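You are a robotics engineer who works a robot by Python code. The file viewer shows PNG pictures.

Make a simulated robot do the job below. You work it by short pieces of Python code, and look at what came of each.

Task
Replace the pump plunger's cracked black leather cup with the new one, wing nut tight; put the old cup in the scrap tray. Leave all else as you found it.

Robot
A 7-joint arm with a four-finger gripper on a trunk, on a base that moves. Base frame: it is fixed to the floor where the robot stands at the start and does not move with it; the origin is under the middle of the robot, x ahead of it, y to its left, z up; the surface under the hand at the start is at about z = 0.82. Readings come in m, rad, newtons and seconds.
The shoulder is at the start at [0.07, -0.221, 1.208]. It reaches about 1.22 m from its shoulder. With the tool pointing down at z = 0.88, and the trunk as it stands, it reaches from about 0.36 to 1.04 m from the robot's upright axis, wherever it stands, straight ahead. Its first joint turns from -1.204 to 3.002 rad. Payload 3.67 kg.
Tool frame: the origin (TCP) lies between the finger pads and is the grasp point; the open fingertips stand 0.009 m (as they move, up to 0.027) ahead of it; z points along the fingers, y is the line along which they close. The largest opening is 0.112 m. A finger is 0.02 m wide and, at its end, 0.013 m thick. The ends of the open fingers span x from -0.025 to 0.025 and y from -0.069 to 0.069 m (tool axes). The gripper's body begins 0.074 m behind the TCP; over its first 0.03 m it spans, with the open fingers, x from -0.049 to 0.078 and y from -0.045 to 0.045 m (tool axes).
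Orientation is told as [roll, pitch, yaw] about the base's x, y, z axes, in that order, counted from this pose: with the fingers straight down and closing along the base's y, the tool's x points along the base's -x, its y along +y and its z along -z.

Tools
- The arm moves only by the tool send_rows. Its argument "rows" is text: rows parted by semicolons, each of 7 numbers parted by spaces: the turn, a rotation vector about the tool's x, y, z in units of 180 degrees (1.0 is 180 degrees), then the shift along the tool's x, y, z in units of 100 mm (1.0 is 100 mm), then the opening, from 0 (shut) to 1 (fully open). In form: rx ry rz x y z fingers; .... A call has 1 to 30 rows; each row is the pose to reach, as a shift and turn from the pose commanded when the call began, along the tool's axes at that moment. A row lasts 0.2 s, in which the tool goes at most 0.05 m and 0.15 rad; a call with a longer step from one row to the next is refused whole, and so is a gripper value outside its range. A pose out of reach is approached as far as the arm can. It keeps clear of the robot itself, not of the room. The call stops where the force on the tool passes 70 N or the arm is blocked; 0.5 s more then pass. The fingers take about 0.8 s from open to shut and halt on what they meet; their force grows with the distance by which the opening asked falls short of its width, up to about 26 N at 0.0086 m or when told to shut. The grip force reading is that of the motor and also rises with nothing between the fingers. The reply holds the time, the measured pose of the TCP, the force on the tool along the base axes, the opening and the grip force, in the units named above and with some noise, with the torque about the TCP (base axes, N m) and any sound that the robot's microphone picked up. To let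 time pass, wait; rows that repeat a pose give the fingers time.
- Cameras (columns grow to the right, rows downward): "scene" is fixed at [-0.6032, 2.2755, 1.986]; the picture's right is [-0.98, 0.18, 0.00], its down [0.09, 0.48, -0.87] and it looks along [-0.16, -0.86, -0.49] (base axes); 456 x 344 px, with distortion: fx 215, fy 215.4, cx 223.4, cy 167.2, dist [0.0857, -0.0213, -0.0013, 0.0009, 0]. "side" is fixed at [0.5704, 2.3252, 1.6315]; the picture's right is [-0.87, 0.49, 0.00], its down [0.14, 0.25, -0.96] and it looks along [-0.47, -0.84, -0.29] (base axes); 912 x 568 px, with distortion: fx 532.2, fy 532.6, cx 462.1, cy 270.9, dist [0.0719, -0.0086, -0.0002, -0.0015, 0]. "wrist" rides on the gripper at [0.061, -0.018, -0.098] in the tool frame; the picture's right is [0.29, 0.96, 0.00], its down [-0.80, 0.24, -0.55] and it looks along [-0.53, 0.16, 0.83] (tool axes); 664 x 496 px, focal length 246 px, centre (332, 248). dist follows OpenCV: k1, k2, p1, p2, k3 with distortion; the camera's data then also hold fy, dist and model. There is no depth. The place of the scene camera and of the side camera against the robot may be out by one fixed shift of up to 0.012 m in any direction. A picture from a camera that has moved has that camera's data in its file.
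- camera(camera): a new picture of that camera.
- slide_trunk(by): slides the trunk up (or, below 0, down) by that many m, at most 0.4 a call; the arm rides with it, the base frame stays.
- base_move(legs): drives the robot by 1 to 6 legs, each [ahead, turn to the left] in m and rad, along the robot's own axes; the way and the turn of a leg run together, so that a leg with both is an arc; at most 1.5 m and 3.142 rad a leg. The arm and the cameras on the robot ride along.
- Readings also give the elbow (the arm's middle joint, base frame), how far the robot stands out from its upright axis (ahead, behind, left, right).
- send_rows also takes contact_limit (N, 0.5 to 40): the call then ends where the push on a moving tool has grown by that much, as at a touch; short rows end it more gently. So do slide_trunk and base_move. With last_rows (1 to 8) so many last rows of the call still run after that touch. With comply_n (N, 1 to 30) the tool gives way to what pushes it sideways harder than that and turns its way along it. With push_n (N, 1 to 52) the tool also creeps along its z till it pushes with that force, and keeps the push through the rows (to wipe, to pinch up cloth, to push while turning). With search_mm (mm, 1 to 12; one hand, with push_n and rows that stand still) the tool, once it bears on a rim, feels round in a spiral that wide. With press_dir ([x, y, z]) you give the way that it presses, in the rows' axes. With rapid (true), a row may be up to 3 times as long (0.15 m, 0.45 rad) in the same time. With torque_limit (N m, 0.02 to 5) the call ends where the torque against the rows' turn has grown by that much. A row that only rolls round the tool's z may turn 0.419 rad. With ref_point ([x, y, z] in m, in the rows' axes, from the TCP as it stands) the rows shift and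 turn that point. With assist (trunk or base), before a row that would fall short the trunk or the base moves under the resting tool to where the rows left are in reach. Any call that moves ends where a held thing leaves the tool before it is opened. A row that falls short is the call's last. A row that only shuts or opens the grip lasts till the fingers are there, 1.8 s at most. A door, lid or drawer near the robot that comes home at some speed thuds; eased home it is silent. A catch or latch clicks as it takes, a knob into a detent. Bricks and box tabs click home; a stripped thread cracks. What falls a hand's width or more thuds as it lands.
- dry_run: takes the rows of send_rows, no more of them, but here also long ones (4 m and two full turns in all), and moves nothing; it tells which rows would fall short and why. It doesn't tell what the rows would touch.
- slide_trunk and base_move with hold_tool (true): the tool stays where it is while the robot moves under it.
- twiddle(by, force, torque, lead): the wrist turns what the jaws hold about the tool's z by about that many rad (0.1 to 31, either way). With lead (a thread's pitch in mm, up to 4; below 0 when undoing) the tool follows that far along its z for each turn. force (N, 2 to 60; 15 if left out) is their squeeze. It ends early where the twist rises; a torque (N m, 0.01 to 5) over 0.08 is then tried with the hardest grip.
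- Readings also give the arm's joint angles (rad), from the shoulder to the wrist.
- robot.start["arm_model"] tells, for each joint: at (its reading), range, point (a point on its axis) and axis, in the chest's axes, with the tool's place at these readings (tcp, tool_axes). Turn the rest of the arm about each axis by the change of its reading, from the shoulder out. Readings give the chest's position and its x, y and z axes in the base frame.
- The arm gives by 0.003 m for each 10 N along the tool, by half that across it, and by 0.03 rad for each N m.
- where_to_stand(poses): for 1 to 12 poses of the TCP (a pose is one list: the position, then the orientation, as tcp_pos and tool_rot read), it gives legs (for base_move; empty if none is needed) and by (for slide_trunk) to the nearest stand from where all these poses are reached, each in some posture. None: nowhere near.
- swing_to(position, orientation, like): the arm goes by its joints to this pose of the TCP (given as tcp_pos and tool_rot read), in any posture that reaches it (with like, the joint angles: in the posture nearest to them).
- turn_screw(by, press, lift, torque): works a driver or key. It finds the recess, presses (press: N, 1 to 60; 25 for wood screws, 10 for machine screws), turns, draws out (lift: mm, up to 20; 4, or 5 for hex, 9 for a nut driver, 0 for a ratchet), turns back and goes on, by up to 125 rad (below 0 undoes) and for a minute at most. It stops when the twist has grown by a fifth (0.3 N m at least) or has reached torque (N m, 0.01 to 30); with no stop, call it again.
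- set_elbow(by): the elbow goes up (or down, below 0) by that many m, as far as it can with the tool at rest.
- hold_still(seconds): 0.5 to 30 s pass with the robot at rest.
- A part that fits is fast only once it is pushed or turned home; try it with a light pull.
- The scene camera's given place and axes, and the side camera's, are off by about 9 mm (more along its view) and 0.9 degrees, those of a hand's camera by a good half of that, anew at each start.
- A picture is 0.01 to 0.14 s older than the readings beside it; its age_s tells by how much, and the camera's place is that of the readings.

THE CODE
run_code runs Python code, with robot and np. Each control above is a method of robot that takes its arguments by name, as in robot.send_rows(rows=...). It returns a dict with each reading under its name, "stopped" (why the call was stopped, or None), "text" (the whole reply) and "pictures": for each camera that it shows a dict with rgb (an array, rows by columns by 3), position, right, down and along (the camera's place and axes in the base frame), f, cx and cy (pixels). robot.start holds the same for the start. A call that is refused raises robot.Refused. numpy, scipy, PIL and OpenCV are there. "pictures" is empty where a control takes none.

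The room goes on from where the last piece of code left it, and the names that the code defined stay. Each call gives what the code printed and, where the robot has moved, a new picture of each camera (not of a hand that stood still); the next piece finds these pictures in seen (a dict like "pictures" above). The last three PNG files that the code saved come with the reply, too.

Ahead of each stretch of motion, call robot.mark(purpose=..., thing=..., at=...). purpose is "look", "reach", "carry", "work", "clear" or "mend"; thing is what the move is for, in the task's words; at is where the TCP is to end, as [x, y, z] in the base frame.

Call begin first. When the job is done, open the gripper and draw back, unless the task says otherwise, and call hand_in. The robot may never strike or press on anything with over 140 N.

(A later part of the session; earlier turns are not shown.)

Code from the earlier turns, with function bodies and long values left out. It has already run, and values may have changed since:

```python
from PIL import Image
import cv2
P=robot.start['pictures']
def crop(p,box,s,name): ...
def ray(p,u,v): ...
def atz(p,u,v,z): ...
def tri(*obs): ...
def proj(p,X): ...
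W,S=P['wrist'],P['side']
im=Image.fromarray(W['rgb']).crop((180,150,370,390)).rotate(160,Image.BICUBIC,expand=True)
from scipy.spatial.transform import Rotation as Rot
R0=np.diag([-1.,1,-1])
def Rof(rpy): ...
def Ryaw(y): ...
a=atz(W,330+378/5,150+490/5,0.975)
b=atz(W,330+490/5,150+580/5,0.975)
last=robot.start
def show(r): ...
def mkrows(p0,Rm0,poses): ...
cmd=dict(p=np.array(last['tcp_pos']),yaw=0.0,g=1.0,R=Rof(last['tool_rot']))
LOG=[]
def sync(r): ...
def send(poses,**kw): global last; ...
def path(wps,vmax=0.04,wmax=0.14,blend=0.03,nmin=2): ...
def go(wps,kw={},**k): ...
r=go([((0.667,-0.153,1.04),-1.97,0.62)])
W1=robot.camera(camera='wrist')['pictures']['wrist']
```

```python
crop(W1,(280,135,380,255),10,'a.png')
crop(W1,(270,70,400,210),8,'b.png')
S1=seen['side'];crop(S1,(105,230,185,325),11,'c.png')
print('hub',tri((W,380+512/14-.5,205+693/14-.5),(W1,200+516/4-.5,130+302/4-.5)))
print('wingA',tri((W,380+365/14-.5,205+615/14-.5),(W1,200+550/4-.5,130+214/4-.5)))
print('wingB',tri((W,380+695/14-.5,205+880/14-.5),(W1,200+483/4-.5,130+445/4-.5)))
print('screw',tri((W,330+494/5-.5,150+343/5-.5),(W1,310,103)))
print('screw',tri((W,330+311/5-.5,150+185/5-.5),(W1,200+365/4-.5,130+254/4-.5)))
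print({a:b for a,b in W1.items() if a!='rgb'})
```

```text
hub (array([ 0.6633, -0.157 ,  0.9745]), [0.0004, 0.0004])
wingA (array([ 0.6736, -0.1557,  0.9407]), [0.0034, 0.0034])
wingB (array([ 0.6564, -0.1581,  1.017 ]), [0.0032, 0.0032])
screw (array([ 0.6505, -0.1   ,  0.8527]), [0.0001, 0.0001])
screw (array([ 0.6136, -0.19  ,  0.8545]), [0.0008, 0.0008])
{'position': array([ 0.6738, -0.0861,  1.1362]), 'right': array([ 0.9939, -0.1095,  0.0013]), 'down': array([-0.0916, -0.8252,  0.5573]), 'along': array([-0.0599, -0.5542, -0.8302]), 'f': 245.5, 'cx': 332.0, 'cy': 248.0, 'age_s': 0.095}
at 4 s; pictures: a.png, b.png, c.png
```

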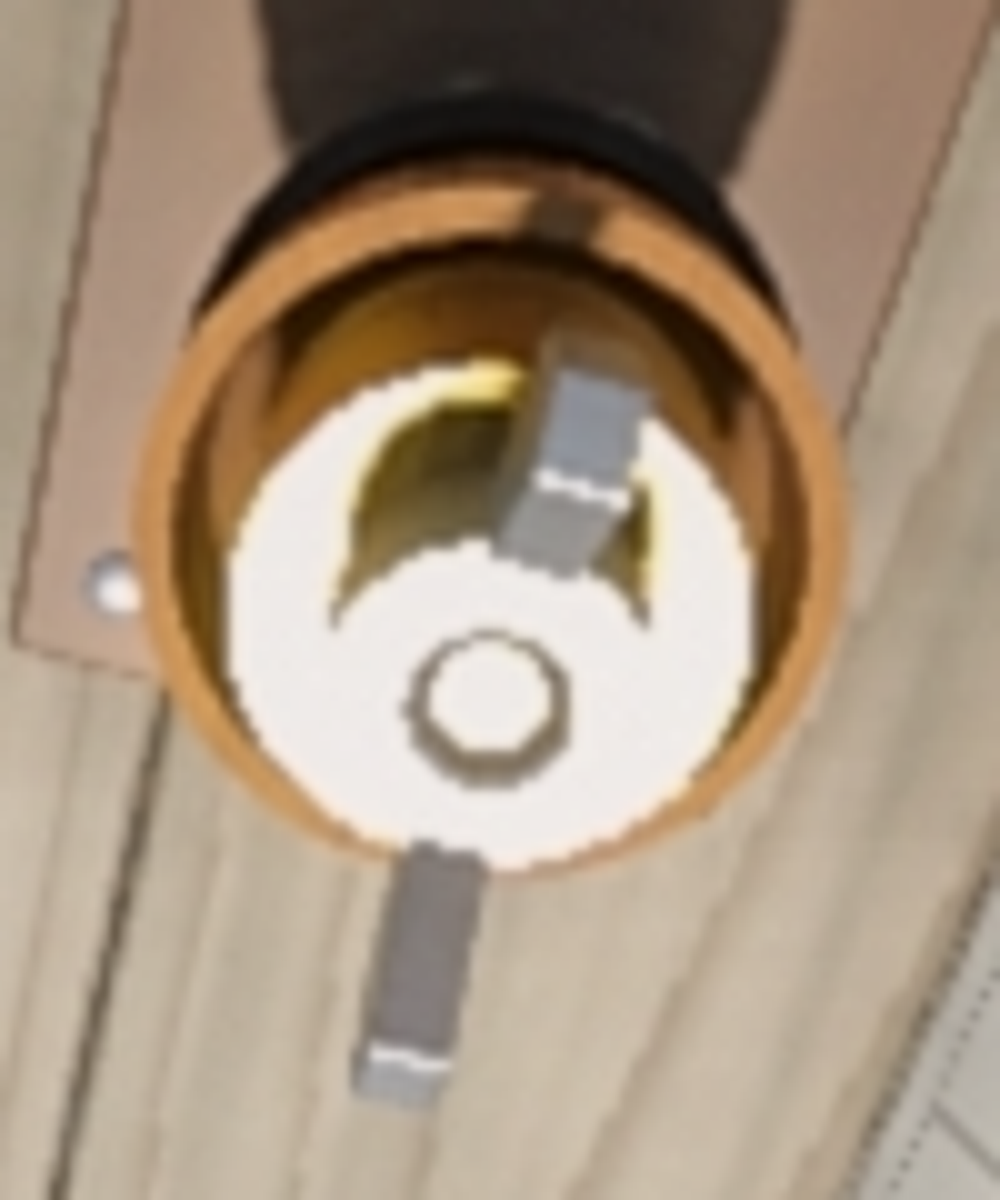

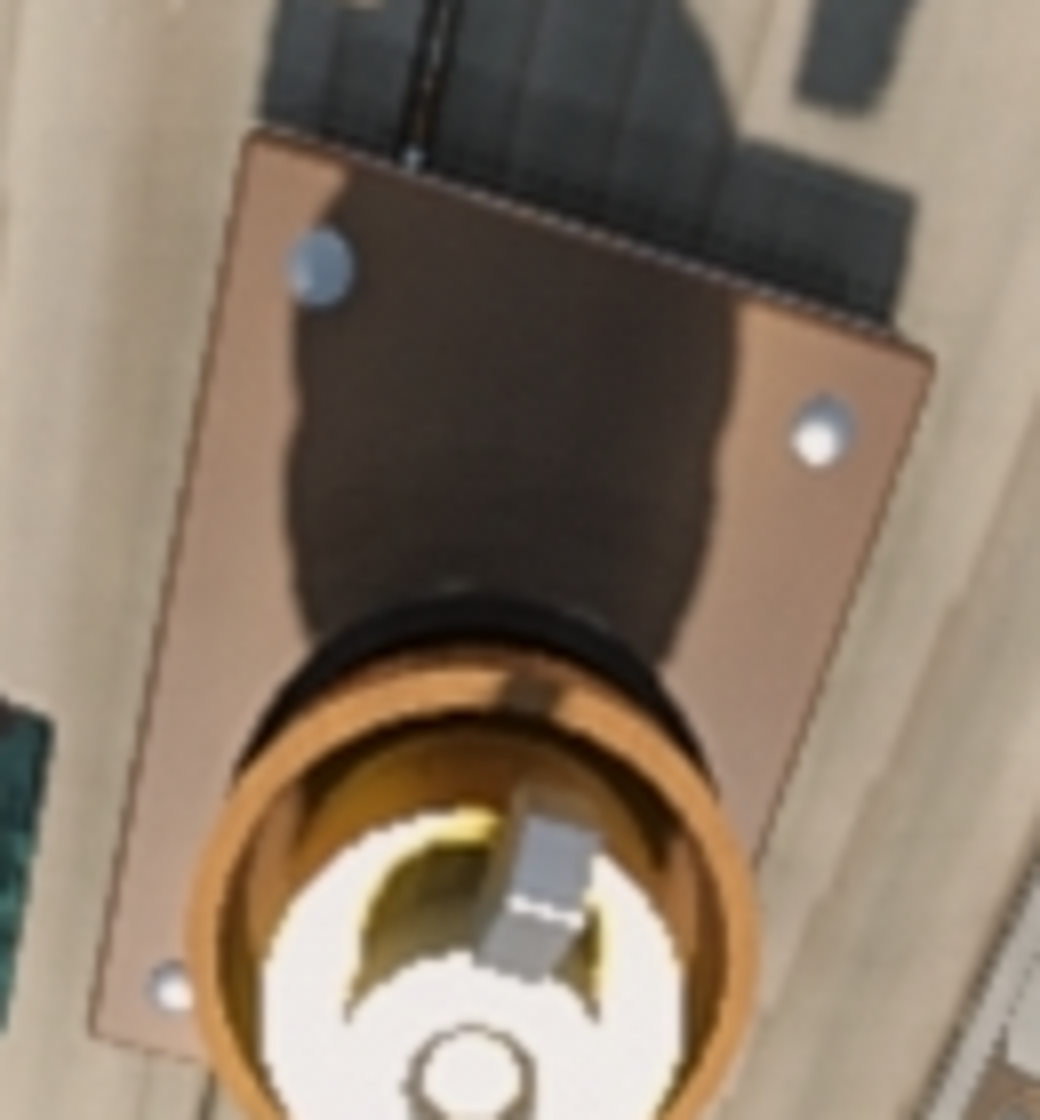

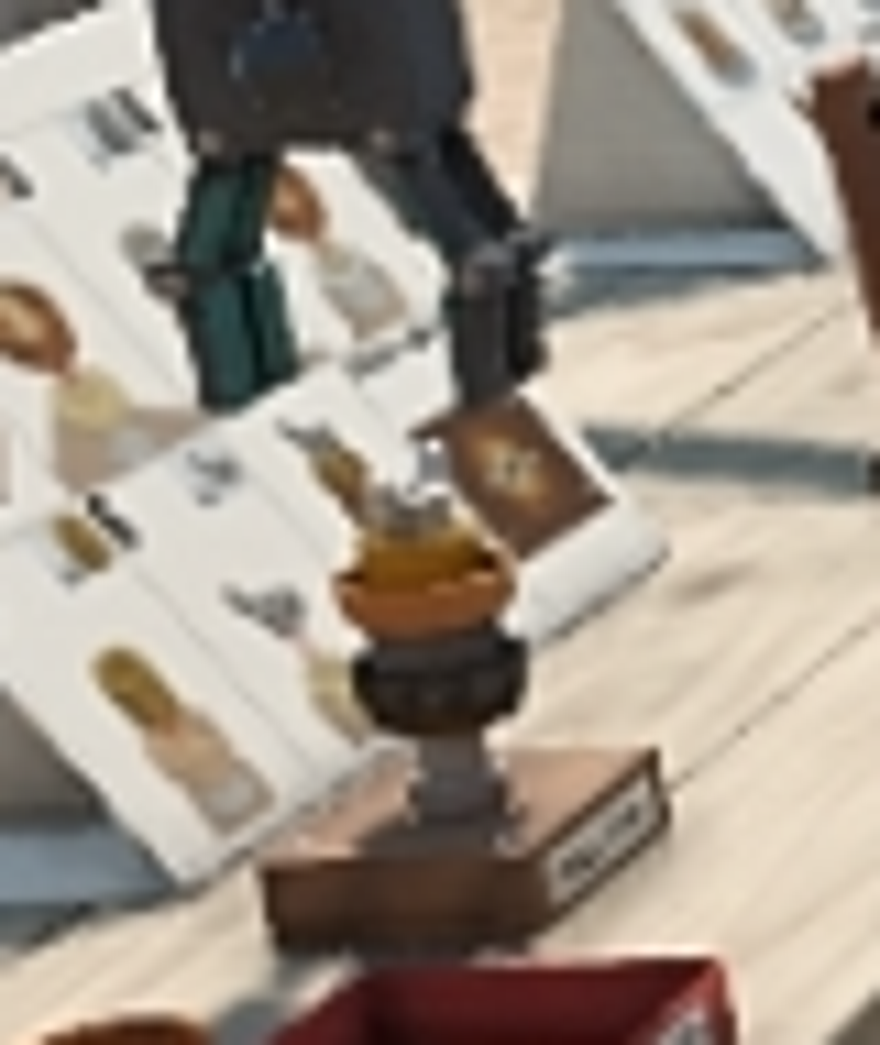

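```python
print('wingA',tri((W,380+365/14-.5,205+615/14-.5),(W1,280+408/10-.5,135+1055/10-.5)))
print('wingB',tri((W,380+695/14-.5,205+880/14-.5),(W1,280+582/10-.5,135+490/10-.5)))
def toolcam(p,r):
    Rm=Rof(r['tool_rot']);t=np.array(r['tcp_pos'])
    return dict(position=Rm.T@(p['position']-t),right=Rm.T@p['right'],down=Rm.T@p['down'],along=Rm.T@p['along'],f=p['f'],cx=p['cx'],cy=p['cy'])
TC=toolcam(W,robot.start);print(TC);print(toolcam(W1,last))
def grid(p,box,s,name,pts=None,step=10):
    im=np.array(Image.fromarray(p['rgb']).crop(box).resize(((box[2]-box[0])*s,(box[3]-box[1])*s),Image.BICUBIC))
    for u in range(-(-box[0]//step)*step,box[2],step):
        x=int((u-box[0]+.5)*s);cv2.line(im,(x,0),(x,8),(255,0,0),1);cv2.putText(im,str(u),(x-12,20),0,.4,(255,0,0),1)
    for v in range(-(-box[1]//step)*step,box[3],step):
        y=int((v-box[1]+.5)*s);cv2.line(im,(0,y),(8,y),(255,0,0),1);cv2.putText(im,str(v),(10,y+4),0,.4,(255,0,0),1)
    if pts is not None:
        for u,v in pts: cv2.circle(im,(int((u-box[0]+.5)*s),int((v-box[1]+.5)*s)),2,(255,0,255),-1)
    Image.fromarray(im).save(name)
pts=proj(TC,[(x,y,0.009) for x in(-.025,-.005,.005,.025) for y in(-.056,.056)]);print(pts)
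grid(W,(120,135,250,300),7,'a.png',pts);grid(W,(400,210,550,385),7,'b.png',pts)
```

```text
wingA (array([ 0.6546, -0.1801,  0.9829]), [0.0005, 0.0005])
wingB (array([ 0.6713, -0.1371,  0.9886]), [0.0007, 0.0007])
{'position': array([ 0.061 , -0.0166, -0.0962]), 'right': array([0.289 , 0.9573, 0.0005]), 'down': array([-0.7974,  0.2411, -0.5531]), 'along': array([-0.5296,  0.1594,  0.8331]), 'f': 245.5, 'cx': 332.0, 'cy': 248.0}
{'position': array([ 0.0624, -0.0188, -0.0968]), 'right': array([0.2902, 0.9569, 0.0011]), 'down': array([-0.7975,  0.2425, -0.5524]), 'along': array([-0.5289,  0.1596,  0.8335]), 'f': 245.5, 'cx': 332.0, 'cy': 248.0}
[[211.1628 249.7572]
 [407.821  295.3094]
 [212.3599 216.2698]
 [424.3775 269.8716]
 [213.044  197.131 ]
 [433.6758 255.5854]
 [214.6287 152.8011]
 [454.7693 223.1769]]
at 4 s; pictures: a.png, b.png
```

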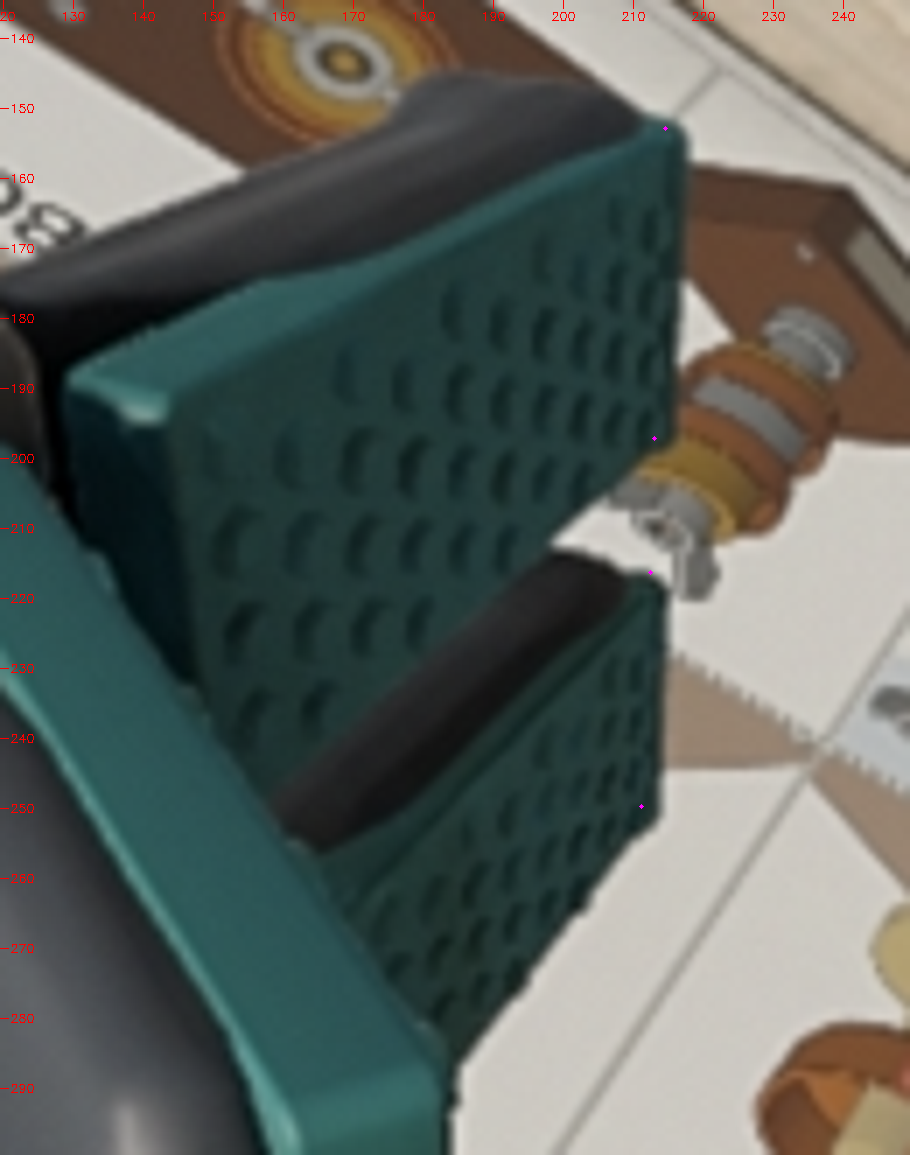

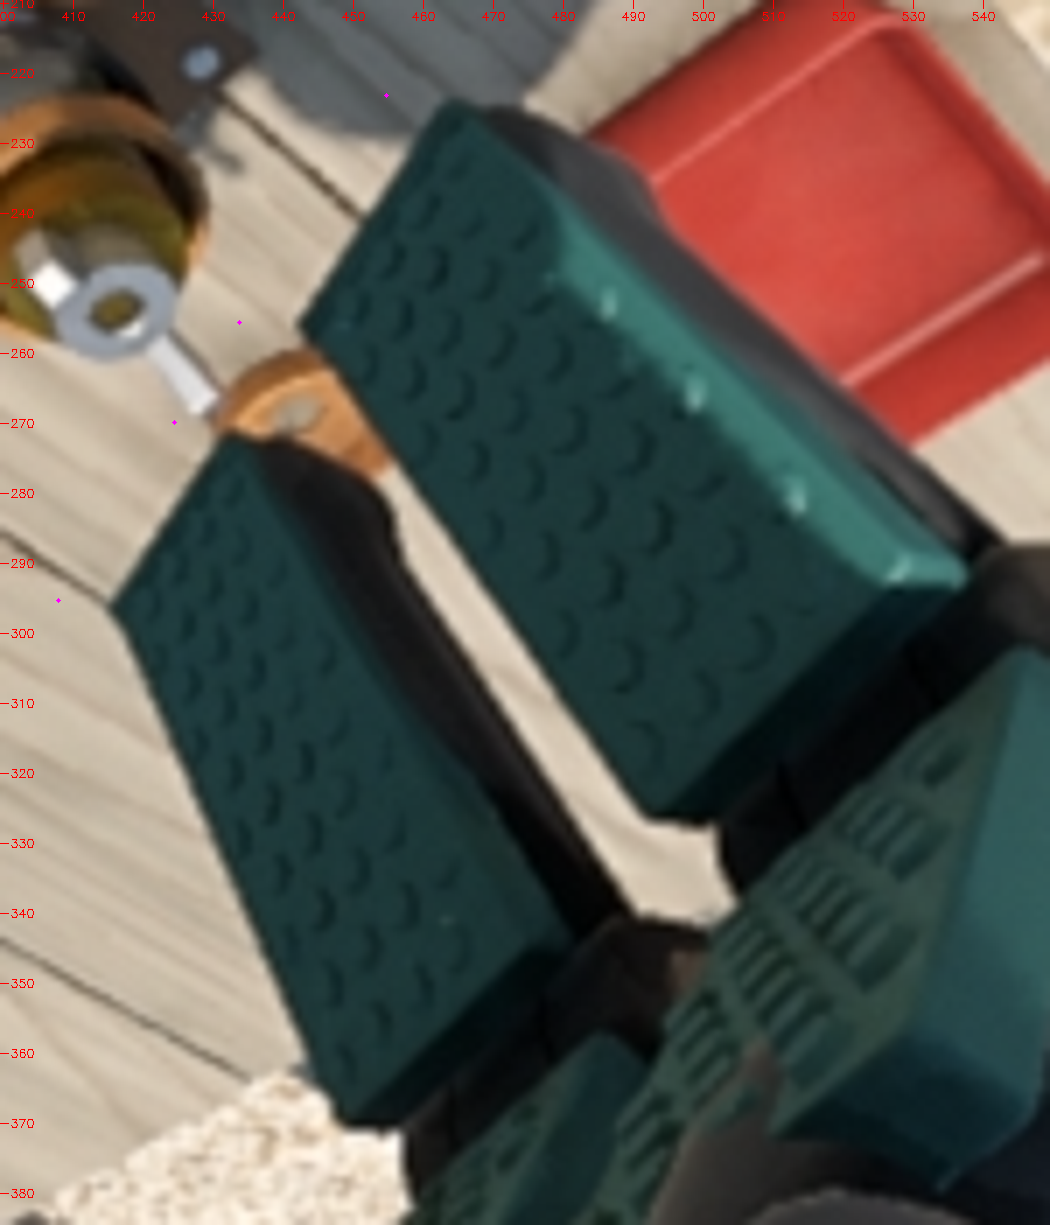

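```python
pts=proj(TC,[(x,y,0.02) for x in(-.025,-.005,.005,.025) for y in(-.0351,.0351)]);print(pts)
grid(W1,(190,140,300,300),7,'a.png',pts);grid(W1,(365,190,480,345),7,'b.png',pts)
grid(W,(345,165,450,280),9,'c.png')
for i in range(4):
    rr=robot.camera(camera='wrist');print(rr['pictures']['wrist']['position'],rr['pictures']['wrist']['along'],rr.get('tcp_pos'),rr.get('tool_rot'))
```

```text
[[257.2212 247.759 ]
 [372.29   275.3536]
 [262.088  217.3547]
 [385.47   249.4659]
 [264.8342 200.198 ]
 [392.8369 234.9961]
 [271.0991 161.0591]
 [409.456  202.3534]]
[ 0.6738 -0.0861  1.1362] [-0.0599 -0.5542 -0.8302] None None
[ 0.6738 -0.0861  1.1362] [-0.0599 -0.5542 -0.8302] None None
[ 0.6738 -0.0861  1.1362] [-0.0599 -0.5542 -0.8302] None None
[ 0.6738 -0.0861  1.1362] [-0.0599 -0.5542 -0.8302] None None
at 4 s; pictures: a.png, b.png, c.png
```

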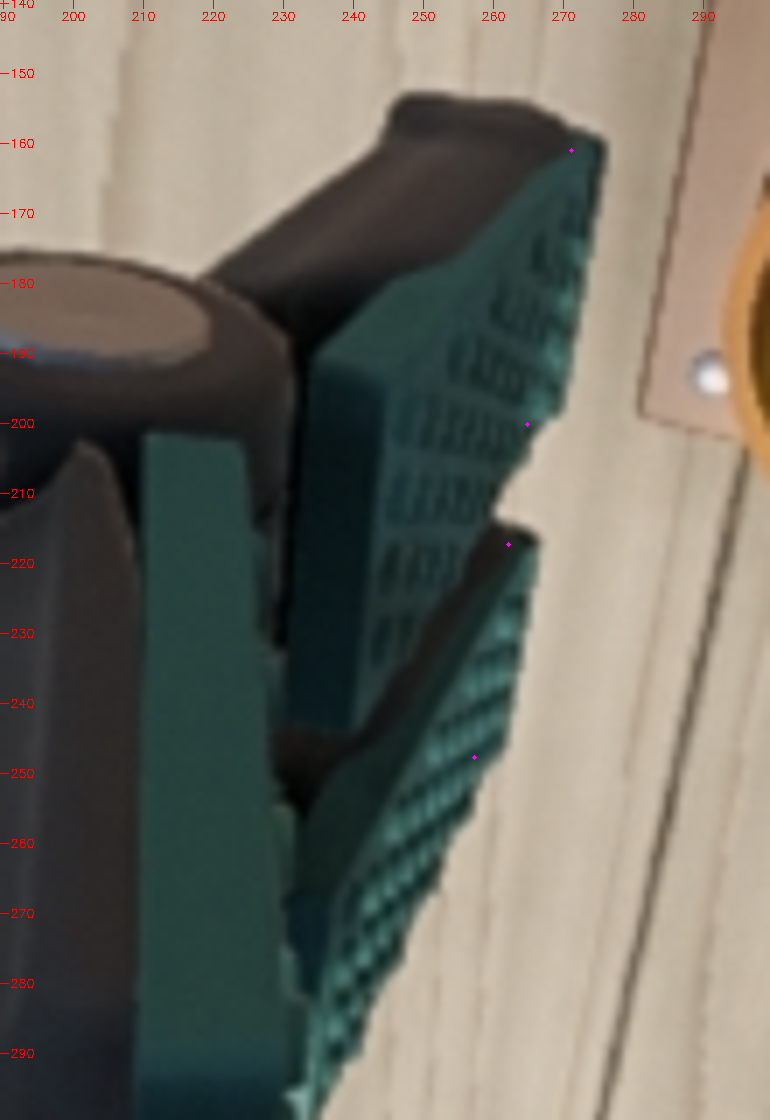

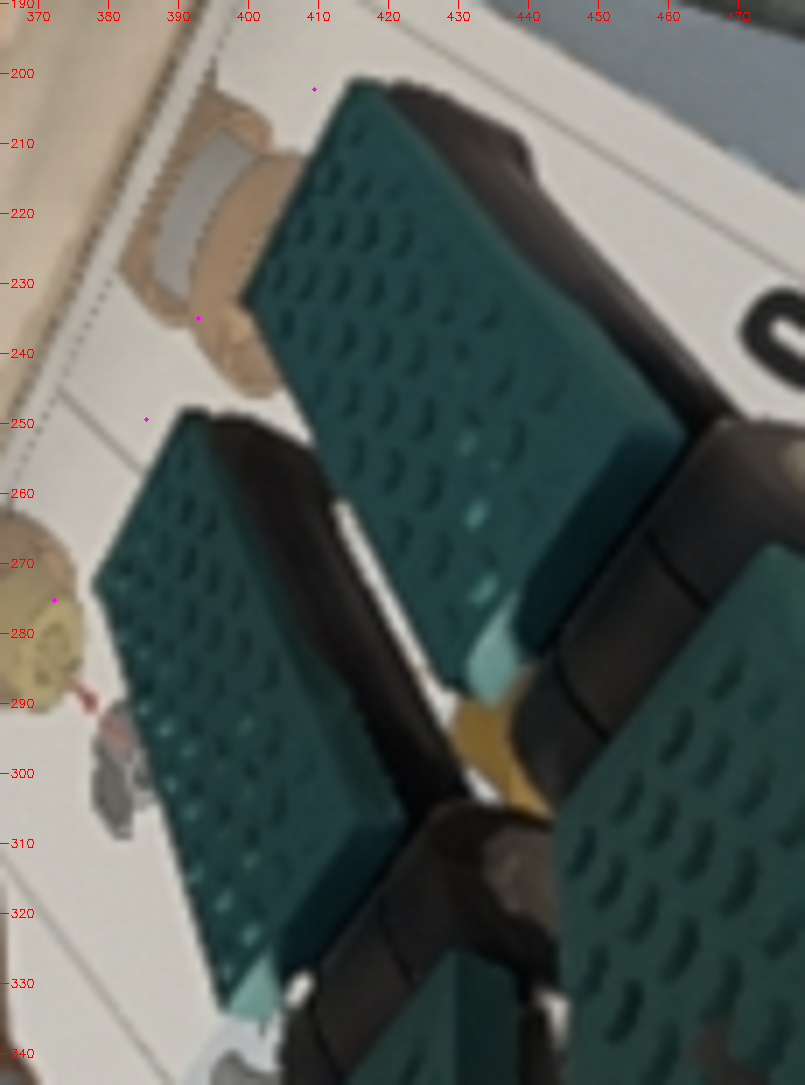

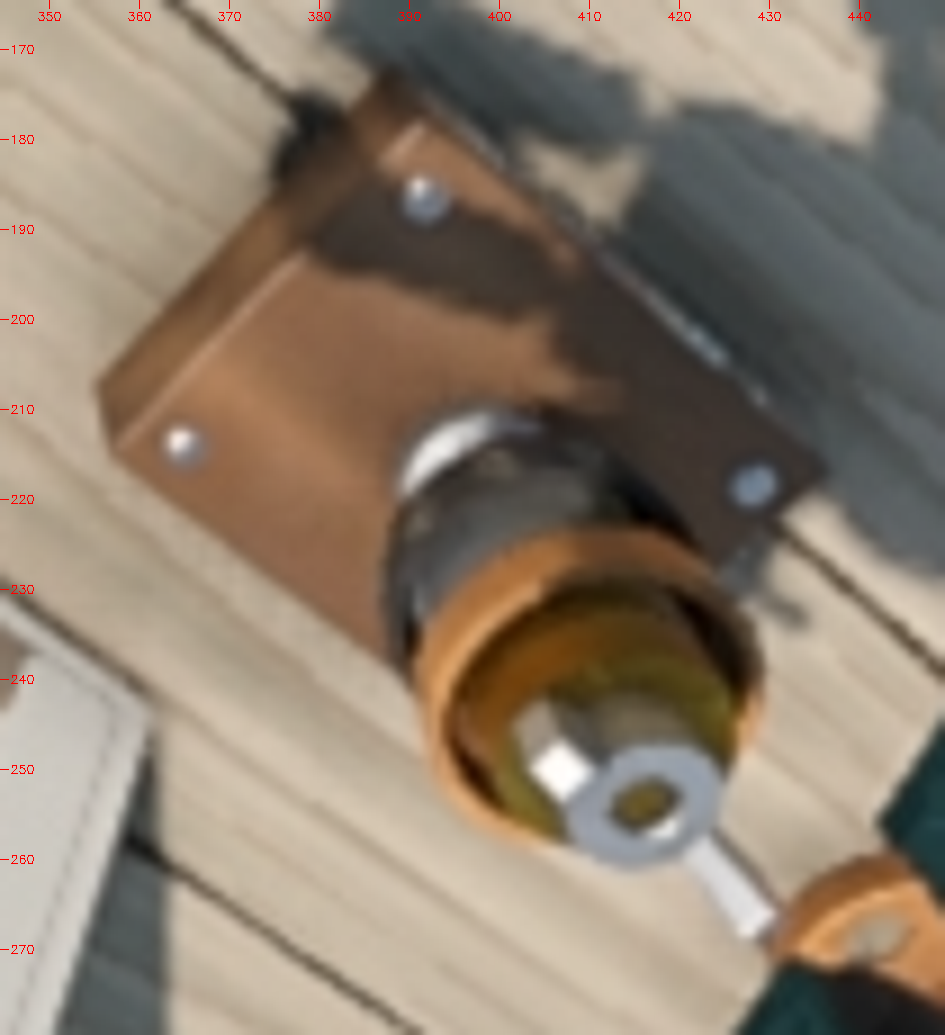

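```python
from scipy.optimize import least_squares
Mt=np.array([0.0613,-0.0178,-0.0976])
_a=np.array([-0.5292,0.1595,0.8333]);_a/=np.linalg.norm(_a);_r=np.array([0.2892,0.9573,0.0]);_r-=_a*(_a@_r);_r/=np.linalg.norm(_r)
MR=np.stack([_r,np.cross(_a,_r),_a],1)
def toolpose(p):
    Rc=np.stack([p['right'],p['down'],p['along']],1);U,_,Vt=np.linalg.svd(Rc);Rm=(U@Vt)@MR.T
    return np.array(p['position'])-Rm@Mt,Rm
def camT(d):
    Rc=Rot.from_rotvec(d[3:6]).as_matrix()@MR
    return dict(position=Mt+d[:3],right=Rc[:,0],down=Rc[:,1],along=Rc[:,2],f=245.5,cx=332,cy=248)
def fix(p,d=None):
    d=CAL if d is None else d
    t,Rm=toolpose(p);c=camT(d)
    return dict(c,position=t+Rm@c['position'],right=Rm@c['right'],down=Rm@c['down'],along=Rm@c['along'],rgb=p['rgb'])
FX=[.025,.005,-.005,-.025]
FING=[(0.112,[(217.7,153),(216,197.5),(214.7,217.5),(214,251)],[(463.3,223.7),(442.3,256),(431.5,271.7),(415.3,296.3)]),
      (0.0702,[(276.3,159.8),(269.8,198.3),(266.5,216.7),(261.7,246)],[(414.7,200.8),(398.7,232.3),(390.5,248.3),(377.7,272.7)])]
OBS=dict(hub=[(W,416.2,253.8),(W1,328.4,205.3)],sNL=[(W,428.3,218.4),(W1,309.7,103)],sNR=[(W,391.7,186.6),(W1,290.9,193)],
 cNL=[(W,436.3,217),(W1,301.3,85.6)],cNR=[(W,391.5,177.8),(W1,280.8,198.7)],
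 wA=[(W,405.8,248.3),(W1,320.3,240)],wB=[(W,429.3,267.5),(W1,337.7,183.5)])
def BA(verbose=True):
    global CAL,PT
    names=list(OBS);x0=np.r_[np.zeros(6),np.concatenate([[0.02,0] for f in FING]),0,np.concatenate([tri(*OBS[n])[0] for n in names])]
    nf=len(FING)
    def res(x):
        d=x[:6];r=[d[:3]/.004,d[3:]/.008];c=camT(d);e=x[6+2*nf]
        for i,(o,L,Rr) in enumerate(FING):
            z,do=x[6+2*i:8+2*i]
            xs=[.025+e,.005-e,-.005+e,-.025-e]
            for sg,O in((-1,L),(1,Rr)):
                r.append((proj(c,[(xx,sg*(o+do)/2,z) for xx in xs])-np.array(O)).ravel()/.6)
            r.append([do/.001])
        r.append([(x[6]-.009)/.0007,e/.0005])
        X=x[7+2*nf:].reshape(-1,3)
        for n,Xn in zip(names,X):
            for p,u,v in OBS[n]: r.append((proj(fix(p,d),Xn)[0]-(u,v))/.7)
        return np.concatenate(r)
    s=least_squares(res,x0,x_scale=.001);CAL=s.x[:6];PT=dict(zip(names,s.x[7+2*nf:].reshape(-1,3)))
    sd=np.sqrt(np.diag(np.linalg.inv(s.jac.T@s.jac)))
    if verbose:
        print('cal',CAL,'sd',sd[:6],'fing',s.x[6:7+2*nf],'rms',np.sqrt(np.mean(s.fun**2)))
        for n,q in zip(names,sd[7+2*nf:].reshape(-1,3)): print(n,PT[n],q)
    return s
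s=BA()
print(toolpose(W1)[0],toolpose(W)[0])
```

```text
cal [-0.0027 -0.0022  0.0032 -0.0085  0.0083  0.0017] sd [0.0005 0.0004 0.0009 0.0028 0.0042 0.0018] fing [ 0.0089  0.0008  0.0228  0.0006 -0.0003] rms 0.4221521427886387
hub [ 0.6623 -0.1576  0.9729] [0.0005 0.0006 0.0018]
sNL [ 0.6504 -0.1002  0.8526] [0.0007 0.0009 0.0041]
sNR [ 0.6135 -0.1893  0.8522] [0.0009 0.0008 0.0033]
cNL [ 0.6445 -0.0852  0.8491] [0.0007 0.0011 0.0042]
cNR [ 0.5998 -0.1955  0.8512] [0.001  0.0008 0.0032]
wA [ 0.6536 -0.1804  0.9809] [0.0005 0.0007 0.0016]
wB [ 0.6703 -0.1378  0.9873] [0.0004 0.0006 0.0018]
[ 0.6662 -0.15    1.039 ] [ 0.5664 -0.312   1.1638]
at 4 s; pictures: none, as the robot has not moved
```

```python
F1=fix(W1)
a=atz(F1,320.3,240,0.984);b=atz(F1,337.7,183.5,0.984);print(a,b,(a+b)/2,np.linalg.norm(a-b),np.arctan2(*(b-a)[[1,0]])-np.pi)
def truth():
    p=robot.camera(camera='wrist')['pictures']['wrist'];t,Rm=toolpose(p)
    return p,t,Rot.from_matrix(Rm@R0.T).as_euler('xyz')
def resync():
    p,t,e=truth();cmd['p']=t;cmd['R']=toolpose(p)[1];cmd['yaw']+=(e[2]-cmd['yaw']+np.pi)%(2*np.pi)-np.pi
    return p,t,e
print(truth()[1:])
resync()
robot.mark(purpose='reach',thing='wing nut',at=[0.6623,-0.1576,1.002])
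y0=float(np.arctan2(*(b-a)[[1,0]])-np.pi)
r=go([((0.6623,-0.1576,1.002),y0,0.3)],vmax=0.02)
W2,t,e=truth();print(t,e);print(r['text'])
grid(W2,(260,150,410,320),7,'a.png',proj(fix(W2),[PT['hub'],PT['wA'],PT['wB']]))
for tot in (2*np.pi,7.0,-1.0):
    print(tot,robot.dry_run(rows='; '.join('0 0 %.4f 0 0 0 0.3'%(-tot*k/8/np.pi) for k in range(1,9)))['text'])
```

```text
[ 0.6539 -0.1784  0.984 ] [ 0.6703 -0.1389  0.984 ] [ 0.6621 -0.1587  0.984 ] 0.04278675006261455 -1.9634899952682052
(array([ 0.6662, -0.15  ,  1.039 ]), array([ 0.0032, -0.0049, -1.9737]))
{'stopped': None, 'clock': 4.9, 'tcp_pos': [0.6622, -0.1607, 1.0013], 'tool_rot': [-0.008, 0.001, -1.96], 'contact_force': [-0.6, 0.5, 0.2], 'torque': [0.0, 0.0, 0.04], 'opening': 0.0335, 'gripper_force': 0.0, 'joint angles': [2.553, -0.209, -0.028, 2.014, 0.367, -0.571, 1.738]}
[ 0.6617 -0.1616  1.0011] [-0.006   0.0013 -1.9594]
clock: 4.9
tcp_pos: [0.6622, -0.1607, 1.0013]
tool_rot: [-0.008, 0.001, -1.96]
contact_force: [-0.6, 0.5, 0.2]
torque: [0.0, 0.0, 0.04]
opening: 0.0335
gripper_force: 0.0
joint angles: [2.553, -0.209, -0.028, 2.014, 0.367, -0.571, 1.738]
elbow: [0.3816, -0.1128, 1.6141]
joints allow a turn about the tool's z of: [0.175, -6.109]
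trunk travel left (down, up): [-0.656, 0.184]
robot x, y, heading: [0.0011, -0.0008, 0.001]
stands out: [0.728, 0.28, 0.3, 0.301]
chest position: [0.0006, -0.0009, 1.2082]
chest axes: [[1.0, 0.0, 0.0], [0.0, 1.0, -0.0003], [0.0, 0.0003, 1.0]]
6.283185307179586 would fall short: row 8 (row 8: joint 7 at its end (1 is at the shoulder); short by 0.0 m and 0.157 rad; another posture of the arm reaches the last pose; with assist the robot looks for a place from which the rows are in reach)
Traceback (most recent call last):
  File "code9", line 18, in <module>
    print(tot,robot.dry_run(rows='; '.join('0 0 %.4f 0 0 0 0.3'%(-tot*k/8/np.pi) for k in range(1,9)))['text'])
              ~~~~~~~~~~~~~^^^^^^^^^^^^^^^^^^^^^^^^^^^^^^^^^^^^^^^^^^^^^^^^^^^^^^^^^^^^^^^^^^^^^^^^^^^
Refused: -2.2282 is not a number from -2.22222 to 2.22222
at 5 s; pictures: scene, wrist, side, a.png
```

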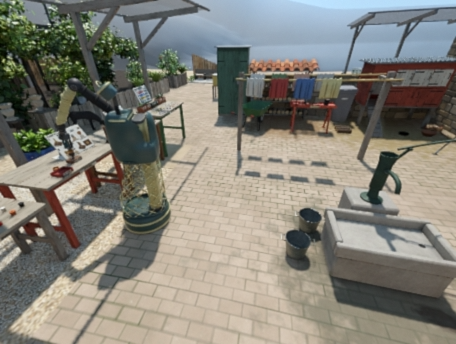

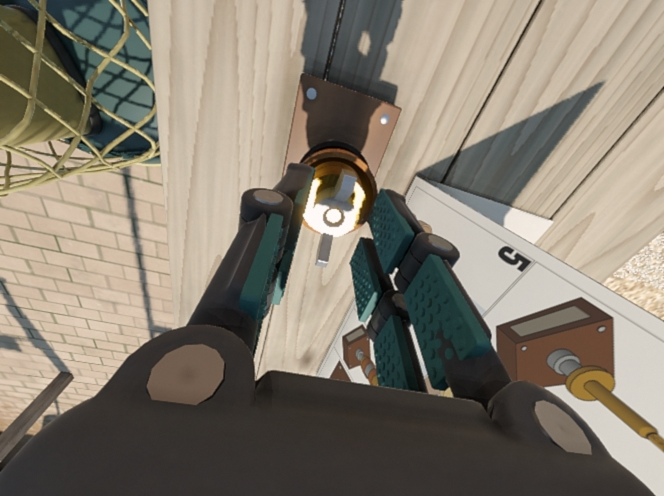

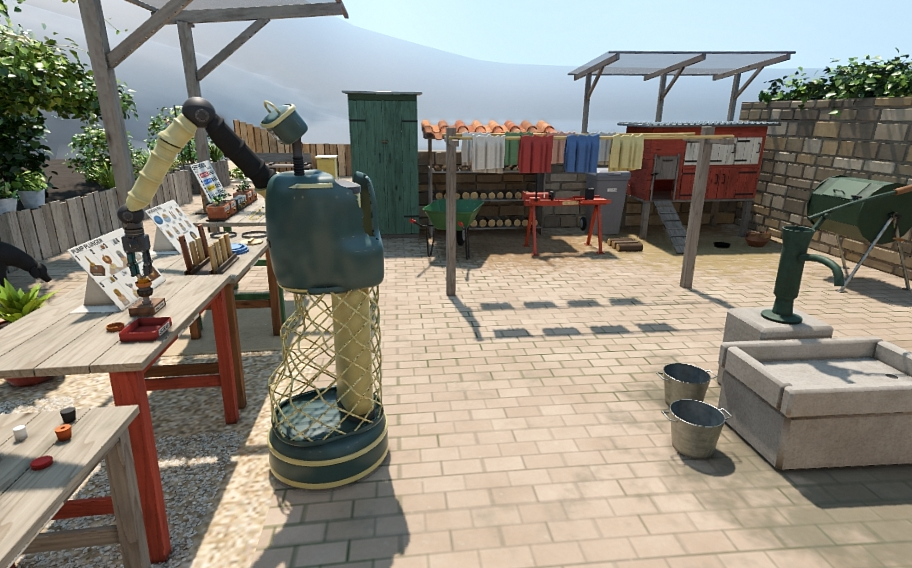

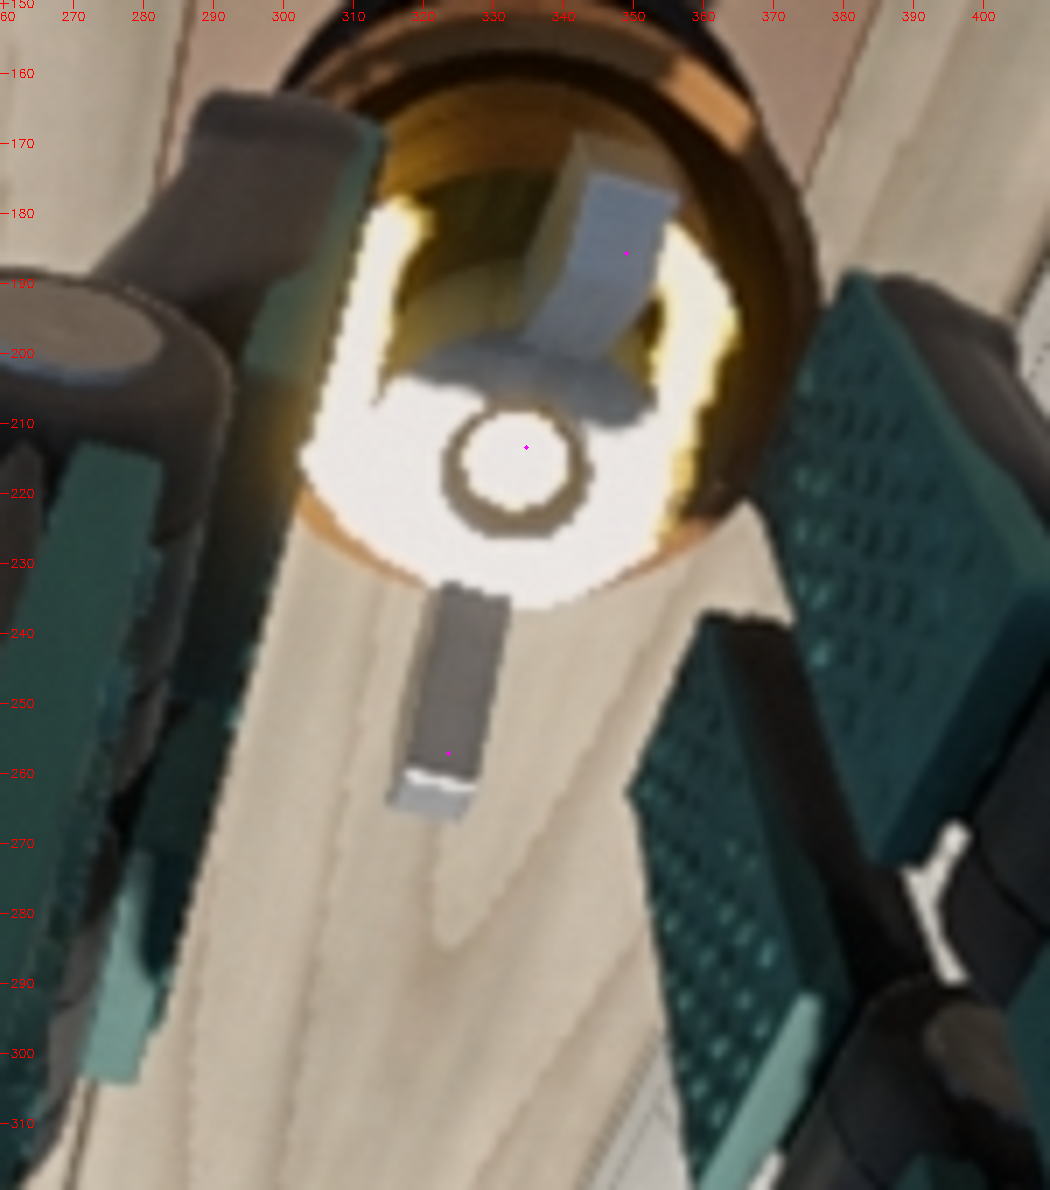

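```python
print(seen['wrist']['position'],W2['position'])
grid(W2,(285,65,410,175),8,'a.png')
grid(W1,(275,75,400,215),7,'b.png')
```

```text
[ 0.6689 -0.0985  1.0989] [ 0.6689 -0.0985  1.0989]
at 5 s; pictures: a.png, b.png
```

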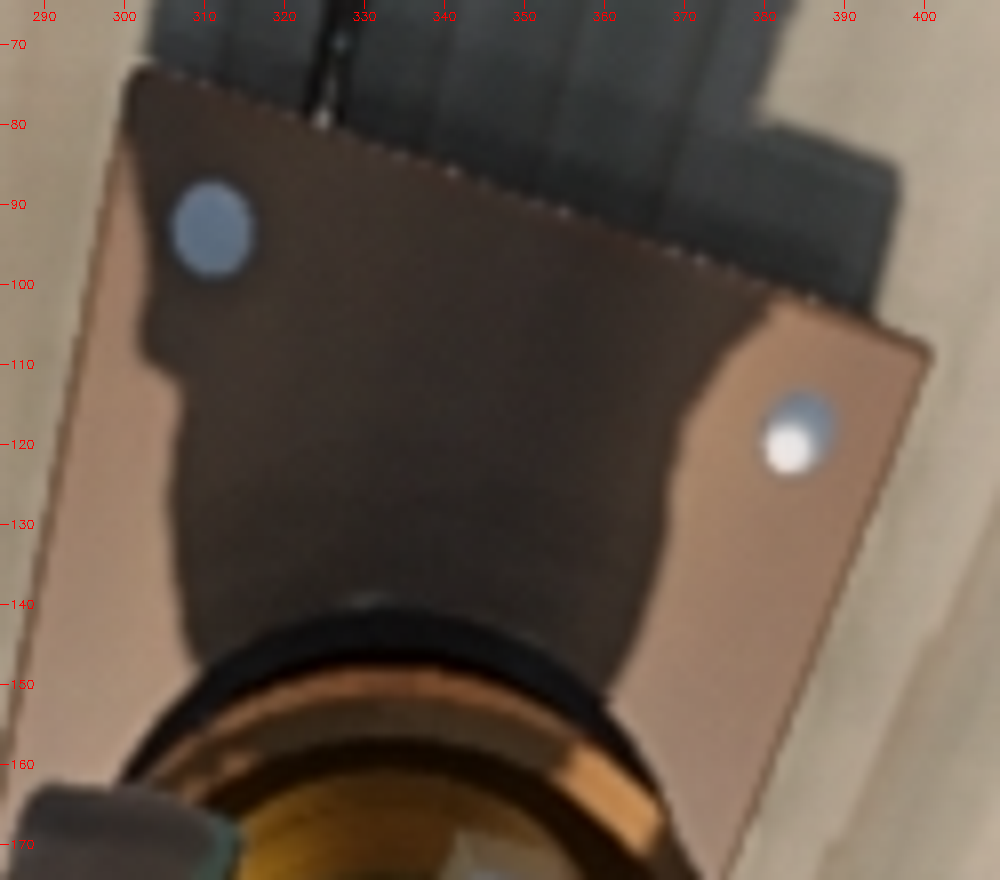

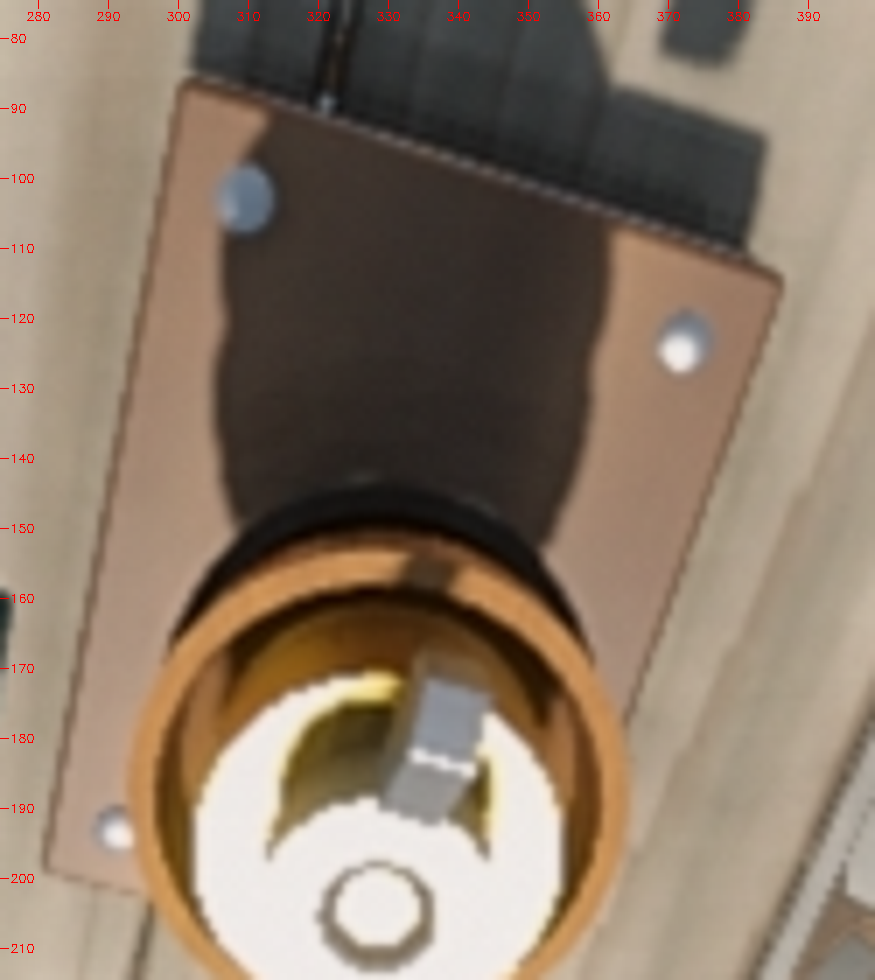

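```python
OBS['hub'].append((W2,333.4,216.5));OBS['sNL'].append((W2,311.1,93.1));OBS['cNL'].append((W2,301.3,72.6))
OBS['sFL']=[(W1,372.3,123.6),(W2,384.3,118.7)];OBS['cFL']=[(W1,386.5,114.8),(W2,401.3,108.3)]
OBS['wA']=[(W1,320.3,240),(W2,322.6,261)];OBS.pop('wB')
OBS['wAo']=[(W1,319,244.4),(W2,320.3,265.7)];OBS['wBo']=[(W1,340,172.7),(W2,350,175.8)]
def shifted(p,q):
    return dict(p,position=np.array(p['position'])+q[:3],**{k:Rot.from_rotvec(q[3:]).apply(p[k]) for k in('right','down','along')})
def BA(verbose=True,extra=None):
    global CAL,PT,DP
    names=list(OBS);pics=[]
    for n in names:
        for p,u,v in OBS[n]:
            if not any(p is q for q in pics): pics.append(p)
    idx={id(p):i for i,p in enumerate(pics)}
    nf=len(FING);k0=7+2*nf;k1=k0+6*len(pics)
    x0=np.r_[CAL,np.concatenate([[0.02,0] for f in FING]),0,np.zeros(6*len(pics)),np.concatenate([PT[n] if n in PT else (tri(*OBS[n])[0] if len(OBS[n])>1 else atz(*OBS[n][0],.85)) for n in names])]
    def res(x):
        d=x[:6];r=[d[:3]/.004,d[3:]/.008];c=camT(d);e=x[6+2*nf]
        for i,(o,L,Rr) in enumerate(FING):
            z,do=x[6+2*i:8+2*i]
            xs=[.025+e,.005-e,-.005+e,-.025-e]
            for sg,O in((-1,L),(1,Rr)):
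                r.append((proj(c,[(xx,sg*(o+do)/2,z) for xx in xs])-np.array(O)).ravel()/.5)
            r.append([do/.001])
        r.append([(x[6]-.009)/.0007,e/.0005])
        Q=x[k0:k1].reshape(-1,6);r.append((Q/np.array([.0006]*3+[.001]*3)).ravel())
        C=[shifted(fix(p,d),q) for p,q in zip(pics,Q)]
        X=dict(zip(names,x[k1:].reshape(-1,3)))
        for n in names:
            for p,u,v in OBS[n]: r.append((proj(C[idx[id(p)]],X[n])[0]-(u,v))/.4)
        if extra: r.append(extra(X))
        return np.concatenate(r)
    s=least_squares(res,x0,x_scale=.001);CAL=s.x[:6];PT=dict(zip(names,s.x[k1:].reshape(-1,3)));DP=s.x[k0:k1].reshape(-1,6)
    sd=np.sqrt(np.diag(np.linalg.inv(s.jac.T@s.jac)))
    if verbose:
        print('cal',CAL,'sd',sd[:6],'fing',s.x[6:7+2*nf],'rms',np.sqrt(np.mean(s.fun**2)));print(DP)
        for n,q in zip(names,sd[k1:].reshape(-1,3)): print(n,PT[n],q)
    return s
OBS['sFR']=[(W,364.8,214)]
def ex(X):
    return np.r_[(X['sNL']+X['sFR']-X['sNR']-X['sFL'])/.0005,[(X[k][2]-X['sNL'][2])/.0003 for k in('sFL','sNR','sFR')],(X['wAo'][2]-X['wBo'][2])/.0005,((X['wAo']+X['wBo'])/2-X['hub'])[:2]/.0004]
s=BA(extra=ex)
print('base centre',(PT['sNR']+PT['sFL'])/2)
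```

```text
cal [-0.0026 -0.0021  0.0031 -0.0073  0.0072  0.0025] sd [0.0004 0.0004 0.0008 0.0022 0.0036 0.0016] fing [ 0.0089  0.0009  0.0228  0.0006 -0.0003] rms 0.45518691424889707
[[-0.0003  0.0001 -0.0001  0.0001  0.0004  0.    ]
 [-0.0003 -0.0009  0.0001 -0.0005  0.0002  0.0004]
 [ 0.0006  0.0007 -0.      0.0003 -0.0004 -0.0002]]
hub [ 0.662  -0.1583  0.9734] [0.0004 0.0006 0.0014]
sNL [ 0.6499 -0.1012  0.8534] [0.0005 0.0008 0.0024]
sNR [ 0.6131 -0.1902  0.8534] [0.0007 0.0006 0.0024]
cNL [ 0.6439 -0.0864  0.8505] [0.0006 0.0009 0.003 ]
cNR [ 0.5995 -0.1962  0.8524] [0.0008 0.0007 0.0023]
wA [ 0.6542 -0.177   0.9882] [0.0007 0.003  0.0045]
sFL [ 0.7109 -0.1265  0.8534] [0.0007 0.0006 0.0025]
cFL [ 0.7242 -0.1194  0.8586] [0.0022 0.0011 0.0097]
wAo [ 0.6521 -0.1831  0.9841] [0.0005 0.0009 0.0015]
wBo [ 0.6719 -0.1335  0.984 ] [0.0005 0.0006 0.0016]
sFR [ 0.6743 -0.2156  0.8534] [0.0007 0.0007 0.0025]
base centre [ 0.662  -0.1583  0.8534]
at 5 s; pictures: none, as the robot has not moved
```

```python
AX=np.array([0.6620,-0.1583])
cmd['p']=np.array([0.6627,-0.1606,1.0016]);cmd['R']=Rof([-0.004,0.002,y0+0.002])
y0=float(np.arctan2(*(PT['wBo']-PT['wAo'])[[1,0]])-np.pi);print(y0)
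robot.mark(purpose='reach',thing='wing nut',at=[*AX,1.003])
r=send([((*AX,1.003),y0,0.22),((*AX,1.003),y0,0.0)]);show(r)
W3,t,e=truth();print(t,e)
grid(W3,(260,150,410,320),7,'a.png',proj(fix(W3),[PT['hub'],PT['wAo'],PT['wBo']]))
```

```text
-1.9514116708339713
{'stopped': None, 'clock': 5.5, 'tcp_pos': [0.6631, -0.1586, 1.0046], 'tool_rot': [0.003, 0.006, -1.951], 'contact_force': [1.4, -2.6, -0.7], 'torque': [-0.01, -0.02, -0.03], 'opening': 0.0062, 'gripper_force': 25.9, 'joint angles': [2.56, -0.213, -0.023, 2.019, 0.368, -0.56, 1.737]}
[ 0.6625 -0.1587  1.0023] [ 0.002   0.0038 -1.9531]
at 6 s; pictures: scene, wrist, side, a.png
```

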